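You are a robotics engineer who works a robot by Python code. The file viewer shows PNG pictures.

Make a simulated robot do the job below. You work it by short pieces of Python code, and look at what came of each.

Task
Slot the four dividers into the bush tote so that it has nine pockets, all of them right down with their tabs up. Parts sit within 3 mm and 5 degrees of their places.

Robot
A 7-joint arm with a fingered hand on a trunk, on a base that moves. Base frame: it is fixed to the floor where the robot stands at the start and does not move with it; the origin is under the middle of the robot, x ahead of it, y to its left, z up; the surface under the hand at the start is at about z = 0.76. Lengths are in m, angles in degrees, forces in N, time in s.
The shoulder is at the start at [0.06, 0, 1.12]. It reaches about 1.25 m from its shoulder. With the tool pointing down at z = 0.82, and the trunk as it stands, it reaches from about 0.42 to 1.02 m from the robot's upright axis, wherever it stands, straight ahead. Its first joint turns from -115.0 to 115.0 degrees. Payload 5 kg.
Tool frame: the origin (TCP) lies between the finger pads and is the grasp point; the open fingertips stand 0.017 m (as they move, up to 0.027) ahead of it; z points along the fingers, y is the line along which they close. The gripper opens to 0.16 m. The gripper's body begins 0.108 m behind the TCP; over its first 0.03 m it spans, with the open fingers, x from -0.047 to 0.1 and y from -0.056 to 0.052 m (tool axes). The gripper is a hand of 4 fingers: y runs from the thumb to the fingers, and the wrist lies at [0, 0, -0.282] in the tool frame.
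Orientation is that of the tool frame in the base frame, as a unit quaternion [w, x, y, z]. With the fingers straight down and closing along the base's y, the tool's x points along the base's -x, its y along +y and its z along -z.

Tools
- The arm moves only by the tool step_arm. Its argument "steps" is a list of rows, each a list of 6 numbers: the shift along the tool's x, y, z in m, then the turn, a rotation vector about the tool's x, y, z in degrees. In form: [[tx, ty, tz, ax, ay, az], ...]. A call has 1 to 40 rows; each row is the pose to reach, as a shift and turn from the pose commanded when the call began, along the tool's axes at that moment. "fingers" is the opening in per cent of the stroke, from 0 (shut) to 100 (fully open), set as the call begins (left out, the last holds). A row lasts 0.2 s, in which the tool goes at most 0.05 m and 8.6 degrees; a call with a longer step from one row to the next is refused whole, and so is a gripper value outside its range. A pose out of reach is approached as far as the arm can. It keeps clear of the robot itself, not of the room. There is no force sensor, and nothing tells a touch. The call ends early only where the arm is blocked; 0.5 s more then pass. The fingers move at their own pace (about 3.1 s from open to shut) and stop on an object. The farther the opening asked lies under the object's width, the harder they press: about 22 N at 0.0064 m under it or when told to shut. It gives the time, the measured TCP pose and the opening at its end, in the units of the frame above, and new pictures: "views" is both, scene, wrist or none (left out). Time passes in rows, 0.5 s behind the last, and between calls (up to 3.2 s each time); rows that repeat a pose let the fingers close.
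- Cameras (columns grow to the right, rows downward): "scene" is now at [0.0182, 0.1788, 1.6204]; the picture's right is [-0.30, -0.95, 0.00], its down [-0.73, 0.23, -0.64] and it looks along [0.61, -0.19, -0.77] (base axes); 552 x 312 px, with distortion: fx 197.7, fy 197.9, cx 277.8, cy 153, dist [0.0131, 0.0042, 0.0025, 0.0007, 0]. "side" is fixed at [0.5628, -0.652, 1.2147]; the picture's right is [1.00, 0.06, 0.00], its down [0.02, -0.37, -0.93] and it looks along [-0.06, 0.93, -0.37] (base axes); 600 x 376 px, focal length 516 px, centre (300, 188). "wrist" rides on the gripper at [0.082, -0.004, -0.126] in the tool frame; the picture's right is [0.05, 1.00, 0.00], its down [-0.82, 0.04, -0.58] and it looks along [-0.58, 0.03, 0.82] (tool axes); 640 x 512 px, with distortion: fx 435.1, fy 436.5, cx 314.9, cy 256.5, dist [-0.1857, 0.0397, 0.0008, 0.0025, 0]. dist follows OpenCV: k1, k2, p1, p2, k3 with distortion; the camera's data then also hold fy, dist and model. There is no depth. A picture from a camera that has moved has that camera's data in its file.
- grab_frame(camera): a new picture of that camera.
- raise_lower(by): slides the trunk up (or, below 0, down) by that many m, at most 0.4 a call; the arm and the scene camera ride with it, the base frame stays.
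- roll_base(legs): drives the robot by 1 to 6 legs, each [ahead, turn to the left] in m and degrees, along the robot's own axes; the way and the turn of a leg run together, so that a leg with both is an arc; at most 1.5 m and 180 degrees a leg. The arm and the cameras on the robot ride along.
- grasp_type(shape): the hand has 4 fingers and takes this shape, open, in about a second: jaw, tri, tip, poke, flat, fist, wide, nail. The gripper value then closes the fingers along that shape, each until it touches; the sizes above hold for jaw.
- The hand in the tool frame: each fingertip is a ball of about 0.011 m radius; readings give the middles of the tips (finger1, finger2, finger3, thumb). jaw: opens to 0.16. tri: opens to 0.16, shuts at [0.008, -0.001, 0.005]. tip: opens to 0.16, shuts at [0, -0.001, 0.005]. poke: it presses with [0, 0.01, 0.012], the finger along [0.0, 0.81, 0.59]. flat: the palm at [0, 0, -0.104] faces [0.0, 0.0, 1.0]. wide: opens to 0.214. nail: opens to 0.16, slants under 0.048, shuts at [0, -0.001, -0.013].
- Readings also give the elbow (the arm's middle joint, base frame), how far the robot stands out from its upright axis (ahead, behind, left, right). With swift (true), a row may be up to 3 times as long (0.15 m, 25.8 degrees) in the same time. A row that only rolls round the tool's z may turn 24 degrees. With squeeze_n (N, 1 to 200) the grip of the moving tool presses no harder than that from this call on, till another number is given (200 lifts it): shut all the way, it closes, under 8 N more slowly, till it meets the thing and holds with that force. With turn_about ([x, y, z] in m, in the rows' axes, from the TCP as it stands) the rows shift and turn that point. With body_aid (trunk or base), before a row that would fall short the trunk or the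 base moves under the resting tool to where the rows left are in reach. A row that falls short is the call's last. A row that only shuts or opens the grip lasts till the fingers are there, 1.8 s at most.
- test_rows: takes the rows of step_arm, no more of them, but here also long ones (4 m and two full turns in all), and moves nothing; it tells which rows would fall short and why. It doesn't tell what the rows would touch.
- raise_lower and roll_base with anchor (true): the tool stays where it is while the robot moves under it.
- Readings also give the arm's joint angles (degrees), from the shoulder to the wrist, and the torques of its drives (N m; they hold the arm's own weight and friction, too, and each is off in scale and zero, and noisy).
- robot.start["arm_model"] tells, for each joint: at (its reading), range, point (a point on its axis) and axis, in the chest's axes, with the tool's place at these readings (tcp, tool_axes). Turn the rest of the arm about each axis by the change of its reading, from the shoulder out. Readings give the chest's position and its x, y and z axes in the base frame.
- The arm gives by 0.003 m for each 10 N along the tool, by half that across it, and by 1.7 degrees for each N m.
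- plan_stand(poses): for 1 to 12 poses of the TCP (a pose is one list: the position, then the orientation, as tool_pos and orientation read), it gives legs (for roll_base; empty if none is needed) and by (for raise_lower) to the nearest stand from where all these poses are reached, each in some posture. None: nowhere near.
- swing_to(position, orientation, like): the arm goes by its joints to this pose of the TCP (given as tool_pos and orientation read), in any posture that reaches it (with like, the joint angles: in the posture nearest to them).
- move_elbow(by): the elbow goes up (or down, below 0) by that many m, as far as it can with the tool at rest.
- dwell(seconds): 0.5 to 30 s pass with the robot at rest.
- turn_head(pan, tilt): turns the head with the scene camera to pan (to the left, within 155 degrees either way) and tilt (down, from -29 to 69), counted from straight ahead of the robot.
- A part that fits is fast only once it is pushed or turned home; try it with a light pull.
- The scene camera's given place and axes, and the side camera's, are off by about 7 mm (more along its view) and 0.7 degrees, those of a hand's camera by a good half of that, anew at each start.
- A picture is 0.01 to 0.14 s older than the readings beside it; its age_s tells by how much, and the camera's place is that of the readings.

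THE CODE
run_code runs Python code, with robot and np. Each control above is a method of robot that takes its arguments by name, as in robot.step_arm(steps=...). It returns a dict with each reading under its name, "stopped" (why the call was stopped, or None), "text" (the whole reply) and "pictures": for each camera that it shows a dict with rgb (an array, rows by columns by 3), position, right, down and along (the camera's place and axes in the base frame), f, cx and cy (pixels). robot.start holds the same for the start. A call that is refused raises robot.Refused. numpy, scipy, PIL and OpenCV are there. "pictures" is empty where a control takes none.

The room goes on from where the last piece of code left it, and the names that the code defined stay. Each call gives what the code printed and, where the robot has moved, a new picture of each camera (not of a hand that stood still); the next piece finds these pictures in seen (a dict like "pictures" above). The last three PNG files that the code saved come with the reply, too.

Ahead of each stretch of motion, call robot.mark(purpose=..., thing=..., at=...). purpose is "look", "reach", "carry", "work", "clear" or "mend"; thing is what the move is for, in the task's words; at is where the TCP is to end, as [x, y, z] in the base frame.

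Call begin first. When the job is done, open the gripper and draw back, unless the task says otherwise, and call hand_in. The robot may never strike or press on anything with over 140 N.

Request:
begin()

```text
The code runs in /workdir/runs/start0.
clock: 0.0
tool_pos: [0.5634, 0.3515, 1.0801]
orientation: [0.0, 0.0, 1.0, 0.001]
width: 0.1598
shape: jaw
fingertips: [[0.0297, 0.0905, 0.0064], [0.0006, 0.0899, 0.007], [-0.0304, 0.0905, 0.0067], [0.0, -0.0925, 0.0042]]
joint angles: [-13.9, 20.9, 26.3, 103.9, -10.8, 57.7, -45.5]
joint torques: [-1.37, -26.98, 4.1, -17.49, 0.47, 0.49, -0.86]
elbow: [0.2634, 0.0694, 1.5749]
trunk travel left (down, up): [-0.475, 0.515]
robot x, y, heading: [0.0013, -0.0004, -0.0]
stands out: [0.63, 0.31, 0.456, 0.35]
chest position: [0.0005, 0.0014, 1.1197]
chest axes: [[1.0, 0.0, -0.0001], [0.0, 1.0, -0.0002], [0.0001, 0.0002, 1.0]]
head pan, tilt: [-17.5, 50.3]
at 0 s; pictures: scene, wrist, side
```

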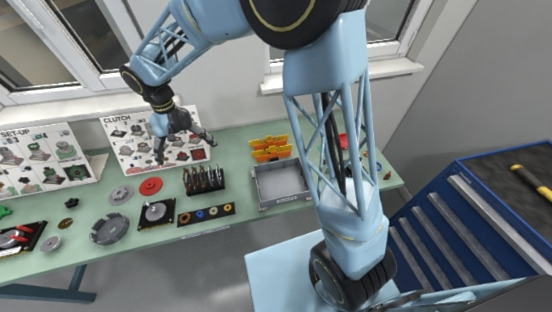

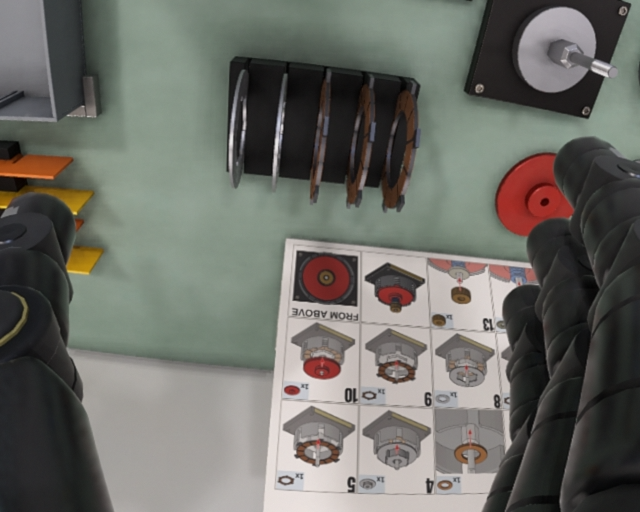

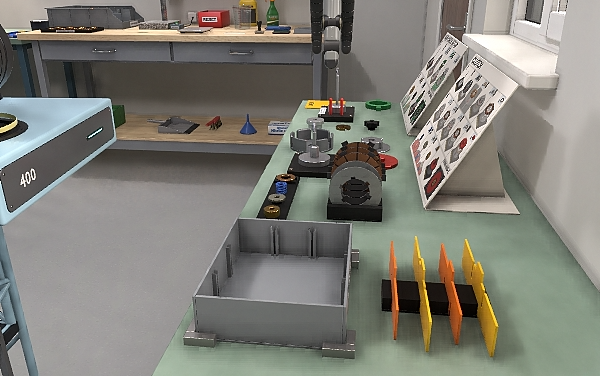

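```python
import cv2, json
from PIL import Image
print(robot.start.keys())
for k,v in robot.start.items():
    if k not in('pictures','text'): print(k,v)
for k,p in robot.start['pictures'].items():
    print(k,{a:b for a,b in p.items() if a!='rgb'})
P=robot.start['pictures']
def save(rgb,name,box=None,s=3):
    im=Image.fromarray(rgb)
    if box: im=im.crop(box)
    im=im.resize((int(im.width*s),int(im.height*s)),Image.BICUBIC); im.save(name)
save(P['side']['rgb'],'a.png',(170,200,520,376),4)
save(P['scene']['rgb'],'b.png',(220,115,340,225),9)
save(P['wrist']['rgb'],'c.png',(0,0,200,300),4)
```

```text
dict_keys(['stopped', 'text', 'clock', 'tool_pos', 'orientation', 'width', 'shape', 'fingertips', 'joint angles', 'joint torques', 'elbow', 'trunk travel left (down, up)', 'robot x, y, heading', 'stands out', 'chest position', 'chest axes', 'head pan, tilt', 'pictures', 'arm_model'])
stopped None
clock 0.0
tool_pos [0.5634, 0.3515, 1.0801]
orientation [0.0, 0.0, 1.0, 0.001]
width 0.1598
shape jaw
fingertips [[0.0297, 0.0905, 0.0064], [0.0006, 0.0899, 0.007], [-0.0304, 0.0905, 0.0067], [0.0, -0.0925, 0.0042]]
joint angles [-13.9, 20.9, 26.3, 103.9, -10.8, 57.7, -45.5]
joint torques [-1.37, -26.98, 4.1, -17.49, 0.47, 0.49, -0.86]
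elbow [0.2634, 0.0694, 1.5749]
trunk travel left (down, up) [-0.475, 0.515]
robot x, y, heading [0.0013, -0.0004, -0.0]
stands out [0.63, 0.31, 0.456, 0.35]
chest position [0.0005, 0.0014, 1.1197]
chest axes [[1.0, 0.0, -0.0001], [0.0, 1.0, -0.0002], [0.0001, 0.0002, 1.0]]
head pan, tilt [-17.5, 50.3]
arm_model {'at': [-13.88, 20.89, 26.33, 103.92, -10.8, 57.65, -45.48], 'range': [[-112.0, 112.0], [-18.0, 155.0], [-147.0, 147.0], [2.0, 147.0], [-164.0, 164.0], [-115.0, 115.0], [-172.0, 172.0]], 'point': [[0.0599, -0.0002, -0.0999], [0.0599, -0.0002, 0.0001], [0.1118, 0.0126, 0.14], [0.2632, 0.0697, 0.4527], [0.3739, 0.1672, 0.4097], [0.5627, 0.3529, 0.2421], [0.5627, 0.3529, 0.1721]], 'axis': [[0.0001, 0.0002, -1.0], [-0.2399, 0.9708, 0.0002], [0.3462, 0.0854, 0.9343], [-0.6174, 0.7706, 0.1583], [0.6024, 0.5925, -0.5349], [-0.7012, 0.713, 0.0], [0.0001, 0.0002, -1.0]], 'slides': [False, False, False, False, False, False, False], 'tcp': [0.5627, 0.3529, -0.0397], 'tool_axes': [[-1.0, -0.0001, -0.0001], [-0.0001, 1.0, 0.0002], [0.0001, 0.0002, -1.0]]}
scene {'position': array([0.0182, 0.1788, 1.6204]), 'right': array([-3.013e-01, -9.535e-01,  2.000e-04]), 'down': array([-0.7334,  0.2317, -0.6391]), 'along': array([ 0.6093, -0.1927, -0.7692]), 'f': 197.7, 'cx': 277.8, 'cy': 153.0, 'fy': 197.9, 'dist': array([0.0131, 0.0042, 0.0025, 0.0007, 0.    ]), 'model': 'radial', 'age_s': 0.049}
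wrist {'position': array([0.4818, 0.3486, 1.2051]), 'right': array([-5.170e-02,  9.987e-01,  4.000e-04]), 'down': array([0.8149, 0.0419, 0.5782]), 'along': array([ 0.5774,  0.0303, -0.816 ]), 'f': 435.1, 'cx': 314.9, 'cy': 256.5, 'fy': 436.5, 'dist': array([-0.1857,  0.0397,  0.0008,  0.0025,  0.    ]), 'model': 'radial', 'age_s': 0.026}
side {'position': array([ 0.5628, -0.652 ,  1.2147]), 'right': array([0.998 , 0.0628, 0.    ]), 'down': array([ 0.0234, -0.3721, -0.9279]), 'along': array([-0.0582,  0.9261, -0.3728]), 'f': 516.5, 'cx': 300.0, 'cy': 188.0, 'age_s': 0.118}
at 0 s; pictures: a.png, b.png, c.png
```

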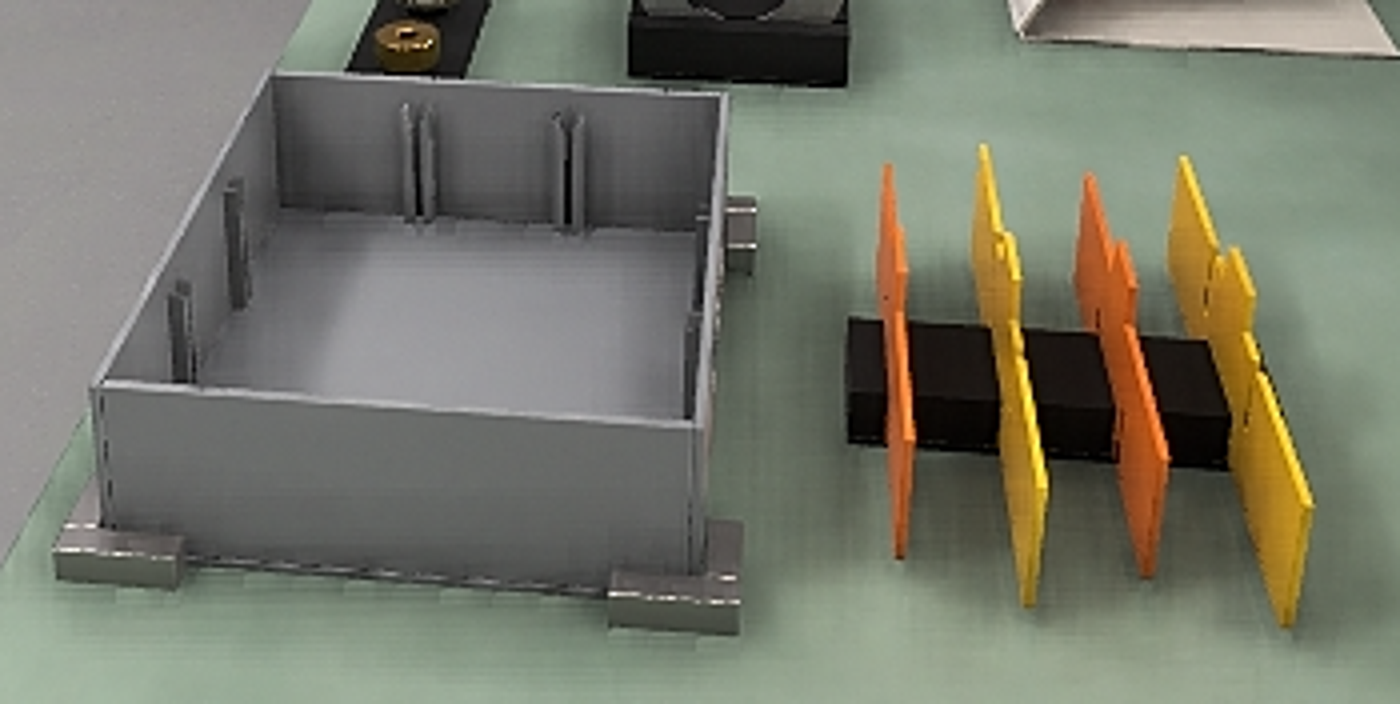

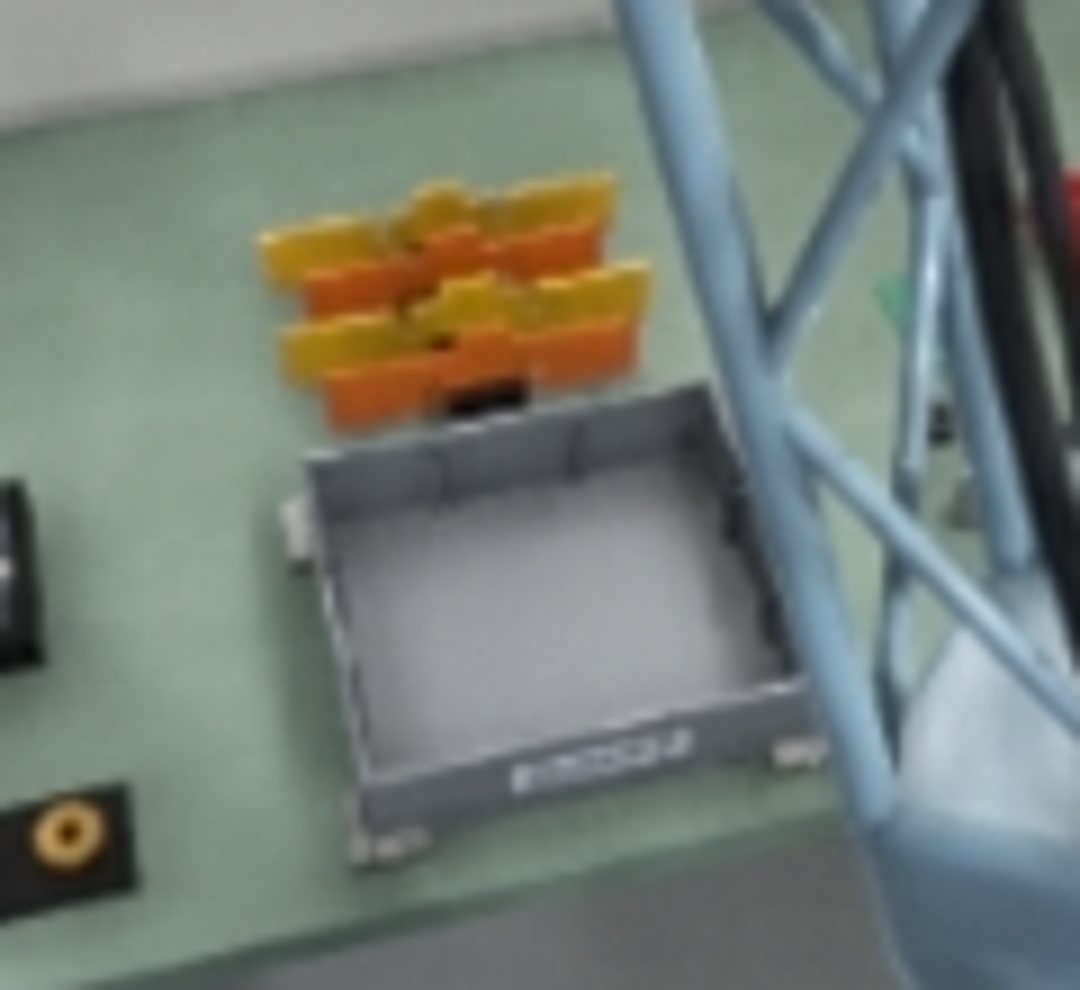

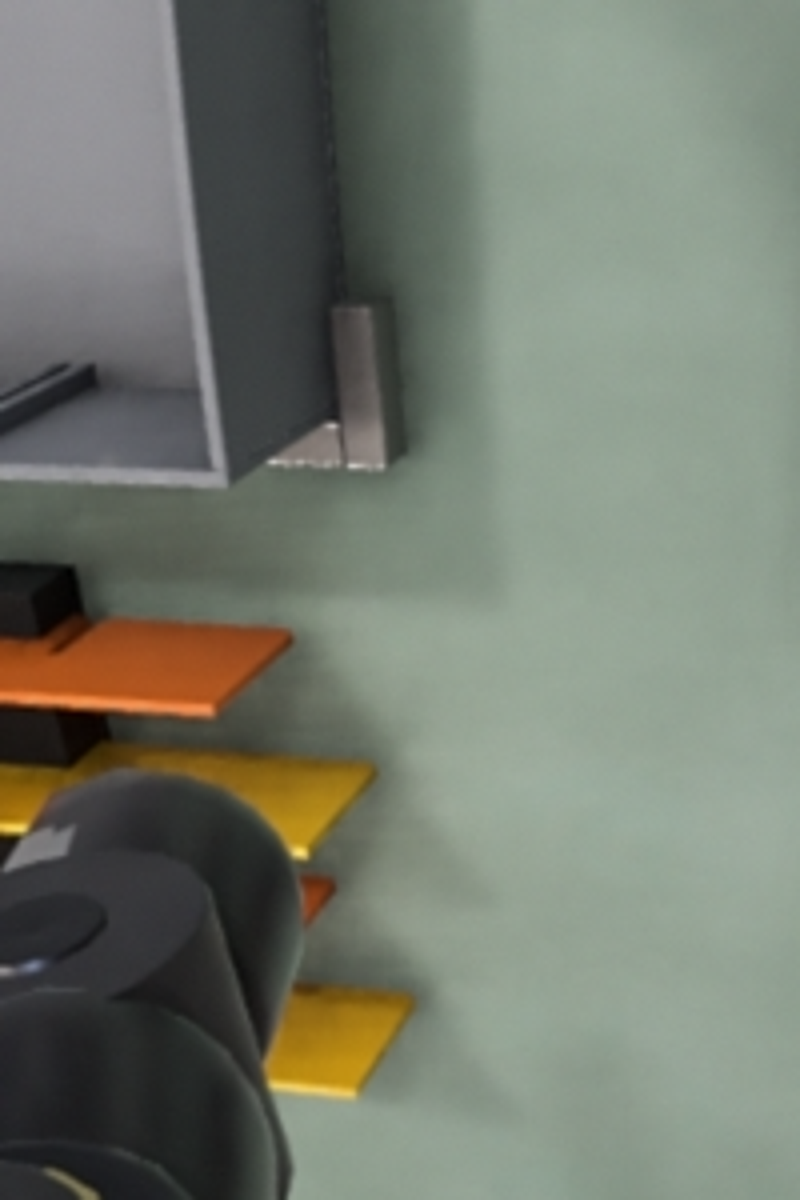

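```python
from scipy.spatial.transform import Rotation as Rot
from scipy.optimize import least_squares
np.set_printoptions(precision=4,suppress=True,linewidth=150)
def Kd(p):
    K=np.array([[p['f'],0,p['cx']],[0,p.get('fy',p['f']),p['cy']],[0,0,1.]])
    return K,np.array(p.get('dist',np.zeros(5)),float)
def Rc(p): return np.array([p['right'],p['down'],p['along']],float)
def ray(p,uv):
    K,d=Kd(p)
    n=cv2.undistortPointsIter(np.array([[uv]],float),K,d,None,None,(3,50,1e-9))[0,0]
    v=Rc(p).T@np.array([n[0],n[1],1.]); return np.array(p['position'],float),v/np.linalg.norm(v)
def onz(p,uv,z):
    o,v=ray(p,uv); return o+v*(z-o[2])/v[2]
def proj(p,X):
    K,d=Kd(p); X=np.atleast_2d(X)
    c=(X-p['position'])@Rc(p).T
    return cv2.projectPoints(c.reshape(-1,1,3),np.zeros(3),np.zeros(3),K,d)[0][:,0]
def tri(*obs):
    A=np.zeros((3,3));b=np.zeros(3);rs=[]
    for p,uv in obs:
        o,v=ray(p,uv);M=np.eye(3)-np.outer(v,v);A+=M;b+=M@o;rs.append((o,M))
    X=np.linalg.solve(A,b)
    return X,[round(float(np.linalg.norm(M@(X-o))),4) for o,M in rs]
S=P['side'];W=P['wrist'];C=P['scene']
sa=lambda x,y:(170+x/4-.5,200+y/4-.5)
sb=lambda x,y:(220+x/9-.5,115+y/9-.5)
sc=lambda x,y:(x/4-.5,y/4-.5)
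print('tote +x+y top',tri((S,sa(728,93)),(W,sc(228,486)),(C,sb(305,455))))
print('tote -x+y top',tri((S,sa(272,72)),(C,sb(362,785))))
print('tote +x-y top',tri((S,sa(700,428)),(C,sb(712,380))))
print('o1 +y top',tri((S,sa(888,165)),(W,sc(215,712)),(C,sb(325,375))))
print('y1 +y top',tri((S,sa(984,146)),(W,sc(305,855)),(C,sb(280,335))))
print('y2 +y top',tri((S,sa(1184,157)),(W,sc(355,1092)),(C,sb(258,238))))
for n,uv in dict(a=(272,72),b=(728,93),c=(700,428),d=(93,385)).items(): print(n,onz(S,sa(*uv),0.83))
for n,uv in dict(o1=(900,557),y1=(1028,605),o2=(1147,577),y2=(1288,627)).items(): print(n,onz(S,sa(*uv),0.76))
fr=[robot.grab_frame(camera='side') for i in range(6)]
print(fr[0].keys())
```

```text
tote +x+y top (array([0.599 , 0.1205, 0.8433]), [0.0008, 0.0011, 0.0017])
tote -x+y top (array([0.4051, 0.1381, 0.8389]), [0.0014, 0.0014])
tote +x-y top (array([ 0.5833, -0.1099,  0.8389]), [0.0009, 0.0009])
o1 +y top (array([0.6629, 0.0937, 0.8273]), [0.0004, 0.0022, 0.0023])
y1 +y top (array([0.7025, 0.1109, 0.8278]), [0.0011, 0.0038, 0.0046])
y2 +y top (array([0.7813, 0.1062, 0.8283]), [0.0014, 0.0038, 0.0046])
a [0.4023 0.1586 0.83  ]
b [0.6007 0.15   0.83  ]
c [ 0.5846 -0.0962  0.83  ]
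d [ 0.3858 -0.0845  0.83  ]
o1 [ 0.6555 -0.0663  0.76  ]
y1 [ 0.6951 -0.0886  0.76  ]
o2 [ 0.7375 -0.0717  0.76  ]
y2 [ 0.778  -0.0942  0.76  ]
dict_keys(['stopped', 'text', 'taken', 'pictures'])
at 0 s; pictures: none, as the robot has not moved
```

```python
from scipy.spatial.transform import Slerp
def q2R(q): return Rot.from_quat([q[1],q[2],q[3],q[0]])
def Rdown(yaw):
    # yaw = base azimuth of the tool's x axis, tool z straight down
    a=np.radians(yaw); x=np.array([np.cos(a),np.sin(a),0]); z=np.array([0,0,-1.]); 
    return Rot.from_matrix(np.array([x,np.cross(z,x),z]).T)
cmd_p=np.array(robot.start['tool_pos']); cmd_R=q2R(robot.start['orientation'])
LOG=[dict(name='start',r=robot.start,p=cmd_p.copy(),R=cmd_R)]
def send(poses,name='',test=False,**kw):
    global cmd_p,cmd_R
    rows=[list(map(float,np.r_[cmd_R.inv().apply(p-cmd_p),np.degrees((cmd_R.inv()*R).as_rotvec())])) for p,R in poses]
    if test: return robot.test_rows(steps=rows)
    r=robot.step_arm(steps=rows,**kw)
    cmd_p,cmd_R=np.array(poses[-1][0],float),poses[-1][1]
    LOG.append(dict(name=name,r=r,p=cmd_p.copy(),R=cmd_R))
    e=np.degrees((q2R(r['orientation'])*cmd_R.inv()).as_rotvec())
    print(name,'rows',len(rows),'stopped',r['stopped'],'t',r['clock'],'cmd',cmd_p,'pos',r['tool_pos'],'d(mm)',np.round((np.array(r['tool_pos'])-cmd_p)*1e3,1),'rot err',np.round(e,2),'w',r['width'])
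    return r
def line(p,R=None,v=0.035,w=6.5,p0=None,R0=None,nmin=2):
    p0=cmd_p if p0 is None else np.array(p0,float); R0=cmd_R if R0 is None else R0
    R=R0 if R is None else R; p=np.array(p,float)
    d=np.linalg.norm(p-p0); a=np.degrees((R0.inv()*R).magnitude())
    n=max(nmin,int(np.ceil(1.25*max(d/v,a/w))))
    sl=Slerp([0,1],Rot.concatenate([R0,R])); out=[]
    for i in range(1,n+1):
        t=i/n; s=0.5*t+0.5*(3*t*t-2*t**3)
        out.append((p0+(p-p0)*s,sl(min(s,1.))))
    return out
path=line([0.575,0.16,0.99],Rdown(100),w=8)
print(send(path,test=True)['text'])
robot.mark(purpose='reach',thing='first yellow divider',at=[0.70,0.01,0.84])
r=send(path,'look1',views='both')
print(r['text'])
L1=r['pictures']['wrist']
save(L1['rgb'],'a.png',None,2)
```

```text
every row is in reach
fingertips at the last pose, as now bent (base frame): [[0.658, 0.207, 0.983], [0.663, 0.177, 0.983], [0.668, 0.148, 0.983], [0.484, 0.145, 0.986]]
look1 rows 13 stopped None t 3.1 cmd [0.575 0.16  0.99 ] pos [0.5752, 0.162, 0.9902] d(mm) [0.2 2.  0.2] rot err [-0.1   0.24  0.23] w 0.1598
clock: 3.1
tool_pos: [0.5752, 0.162, 0.9902]
orientation: [-0.001, 0.641, 0.767, -0.002]
width: 0.1598
shape: jaw
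fingertips: [[0.0297, 0.089, 0.0057], [0.0007, 0.0903, 0.0058], [-0.0297, 0.09, 0.0062], [0.0, -0.0925, 0.0042]]
joint angles: [-11.6, 18.2, 6.8, 119.2, -3.3, 43.0, 10.3]
joint torques: [-1.93, -24.88, 1.33, -14.93, 0.37, 0.38, -0.84]
elbow: [0.2522, 0.0465, 1.5798]
joints allow a turn about the tool's z of: [220.0, -240.0]
trunk travel left (down, up): [-0.475, 0.515]
robot x, y, heading: [0.0013, -0.0004, -0.0]
stands out: [0.682, 0.31, 0.35, 0.35]
chest position: [0.0003, 0.0012, 1.1197]
chest axes: [[1.0, 0.0, 0.0001], [0.0, 1.0, 0.0], [-0.0001, 0.0, 1.0]]
head pan, tilt: [-17.5, 50.3]
at 3 s; pictures: scene, wrist, side, a.png
```

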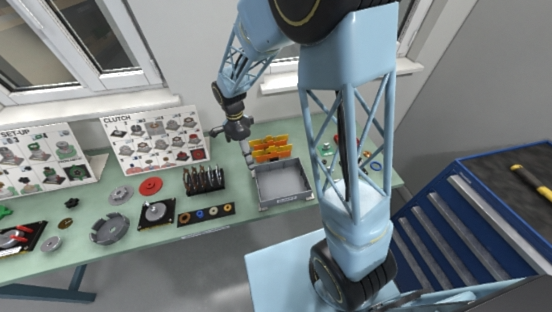

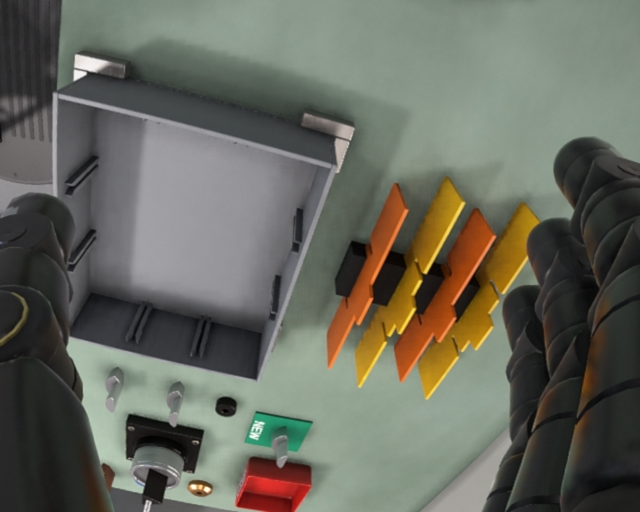

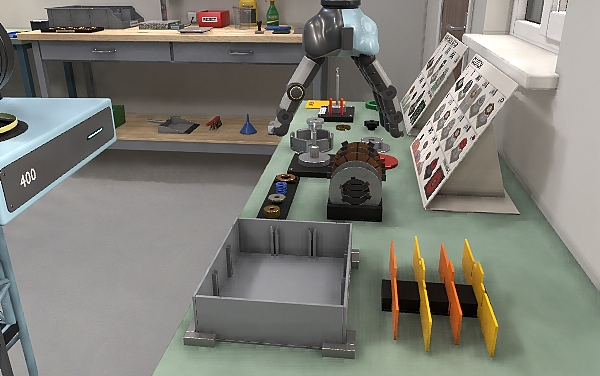

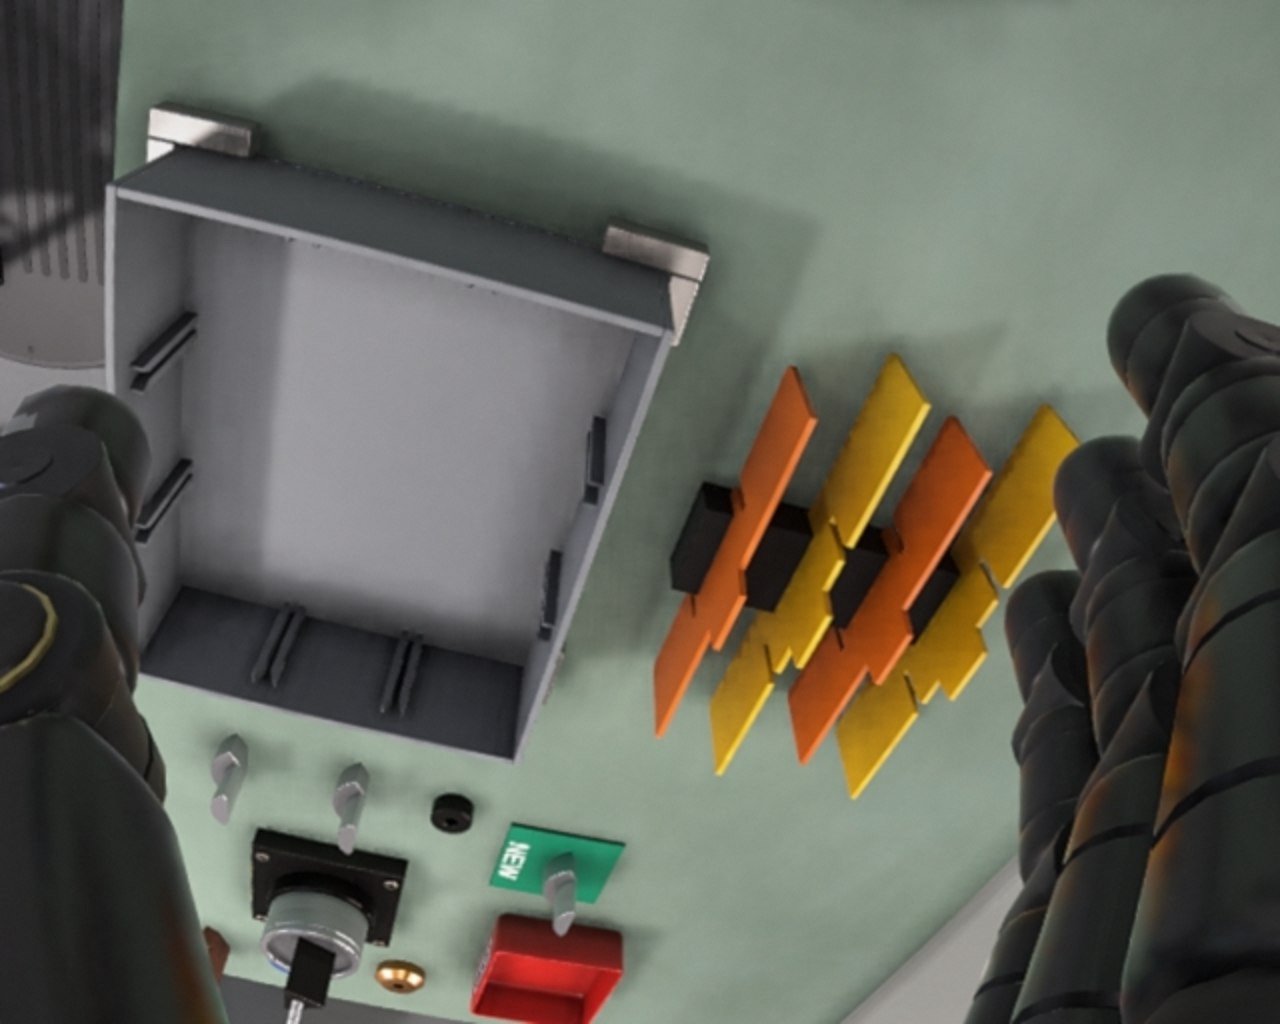

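```python
def avg(cam,n=6):
    ps=[robot.grab_frame(camera=cam)['pictures'][cam] for i in range(n)]
    p=dict(ps[-1]); p['f32']=np.mean([q['rgb'].astype(np.float32) for q in ps],0); p['rgb']=np.clip(p['f32']+.5,0,255).astype(np.uint8)
    p['spread']=np.std([q['position'] for q in ps],0)
    return p
L1=avg('wrist'); S=avg('side',8); C1=avg('scene',8)
print({a:b for a,b in L1.items() if a not in('rgb','f32')})
def zoom(p,box,s,name,gam=1.0,pts=None,lines=None):
    img=p['f32'] if 'f32' in p else p['rgb'].astype(np.float32)
    x0,y0,x1,y1=box
    c=img[y0:y1,x0:x1]; c=255*(np.clip(c,0,255)/255)**gam
    c=cv2.resize(c,None,fx=s,fy=s,interpolation=cv2.INTER_CUBIC); c=np.ascontiguousarray(np.clip(c,0,255).astype(np.uint8))
    T=lambda uv:(int(round(((uv[0]-x0+.5)*s-.5)*16)),int(round(((uv[1]-y0+.5)*s-.5)*16)))
    if lines is not None:
        for l in lines:
            for a,b in zip(l[:-1],l[1:]):
                if max(abs(a).max(),abs(b).max())<3000: cv2.line(c,T(a),T(b),(0,255,255),1,cv2.LINE_AA,4)
    if pts is not None:
        for a in pts: cv2.circle(c,T(a),48,(255,0,255),1,cv2.LINE_AA,4)
    if name: Image.fromarray(c).save(name)
    return c
zoom(L1,(315,165,555,410),5,'a.png',0.8)
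zoom(L1,(45,40,365,390),4,'b.png',0.7)
zoom(S,(370,228,510,368),8,'c.png',0.8)
```

```text
{'position': array([0.5557, 0.2424, 1.1158]), 'right': array([ 0.9739,  0.2268, -0.0039]), 'down': array([ 0.1868, -0.7923,  0.5808]), 'along': array([ 0.1286, -0.5663, -0.814 ]), 'f': 435.1, 'cx': 314.9, 'cy': 256.5, 'fy': 436.5, 'dist': array([-0.1857,  0.0397,  0.0008,  0.0025,  0.    ]), 'model': 'radial', 'age_s': 0.034, 'spread': array([0., 0., 0.])}
at 3 s; pictures: a.png, b.png, c.png
```

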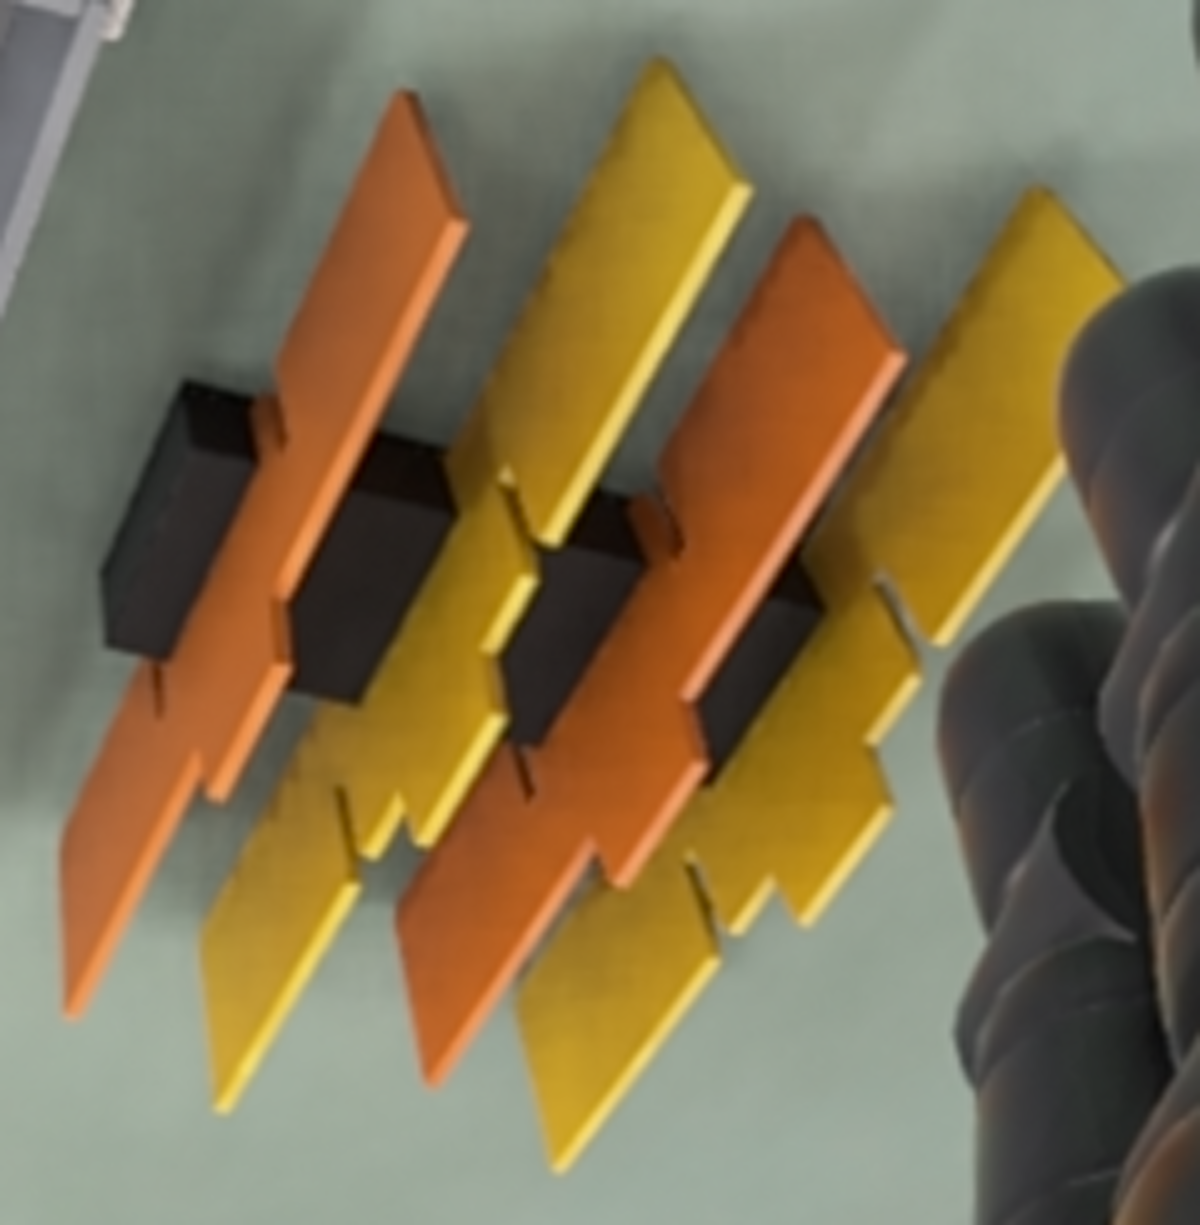

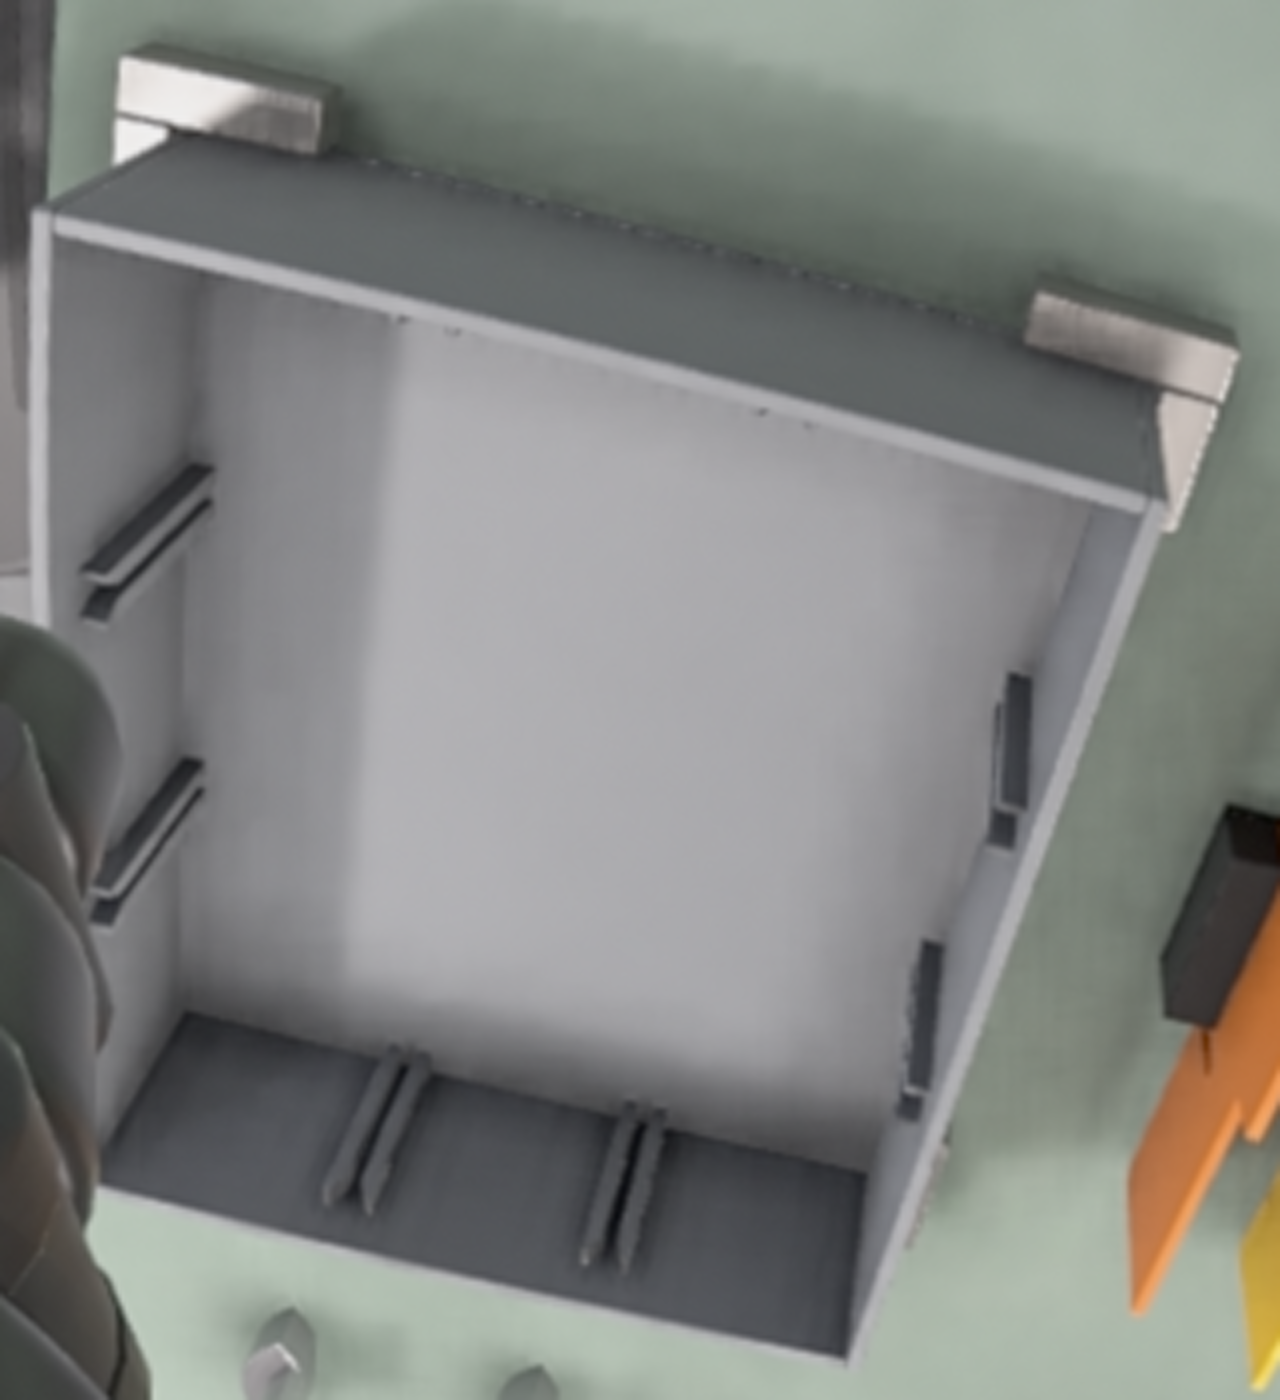

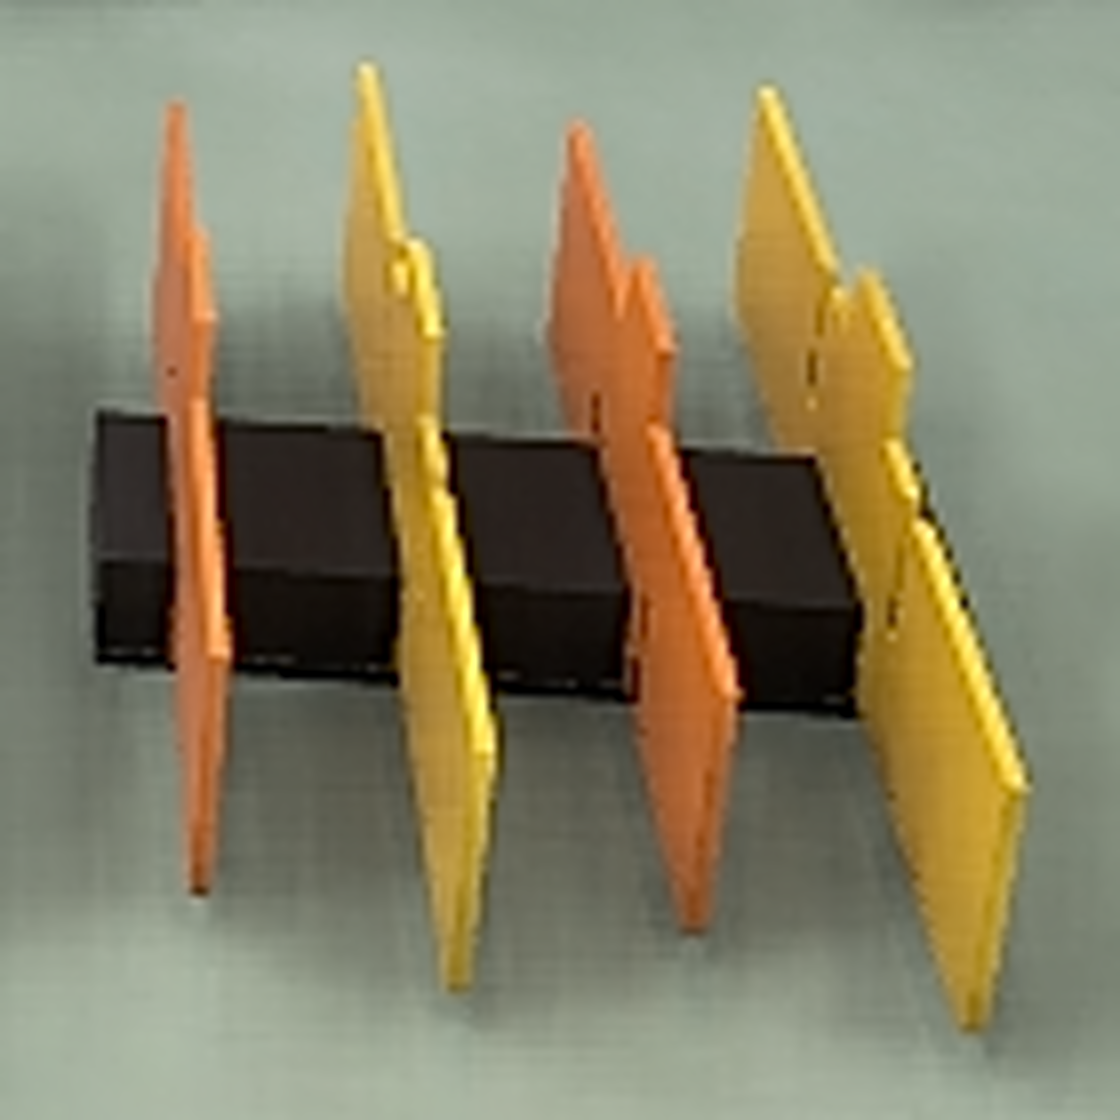

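```python
zoom(S,(180,208,370,368),7,'a.png',0.8)
zoom(W,(0,60,130,290),6,'b.png',0.8)
zoom(C1,(240,125,320,220),13,'c.png',0.9)
```

```text
at 3 s; pictures: a.png, b.png, c.png
```

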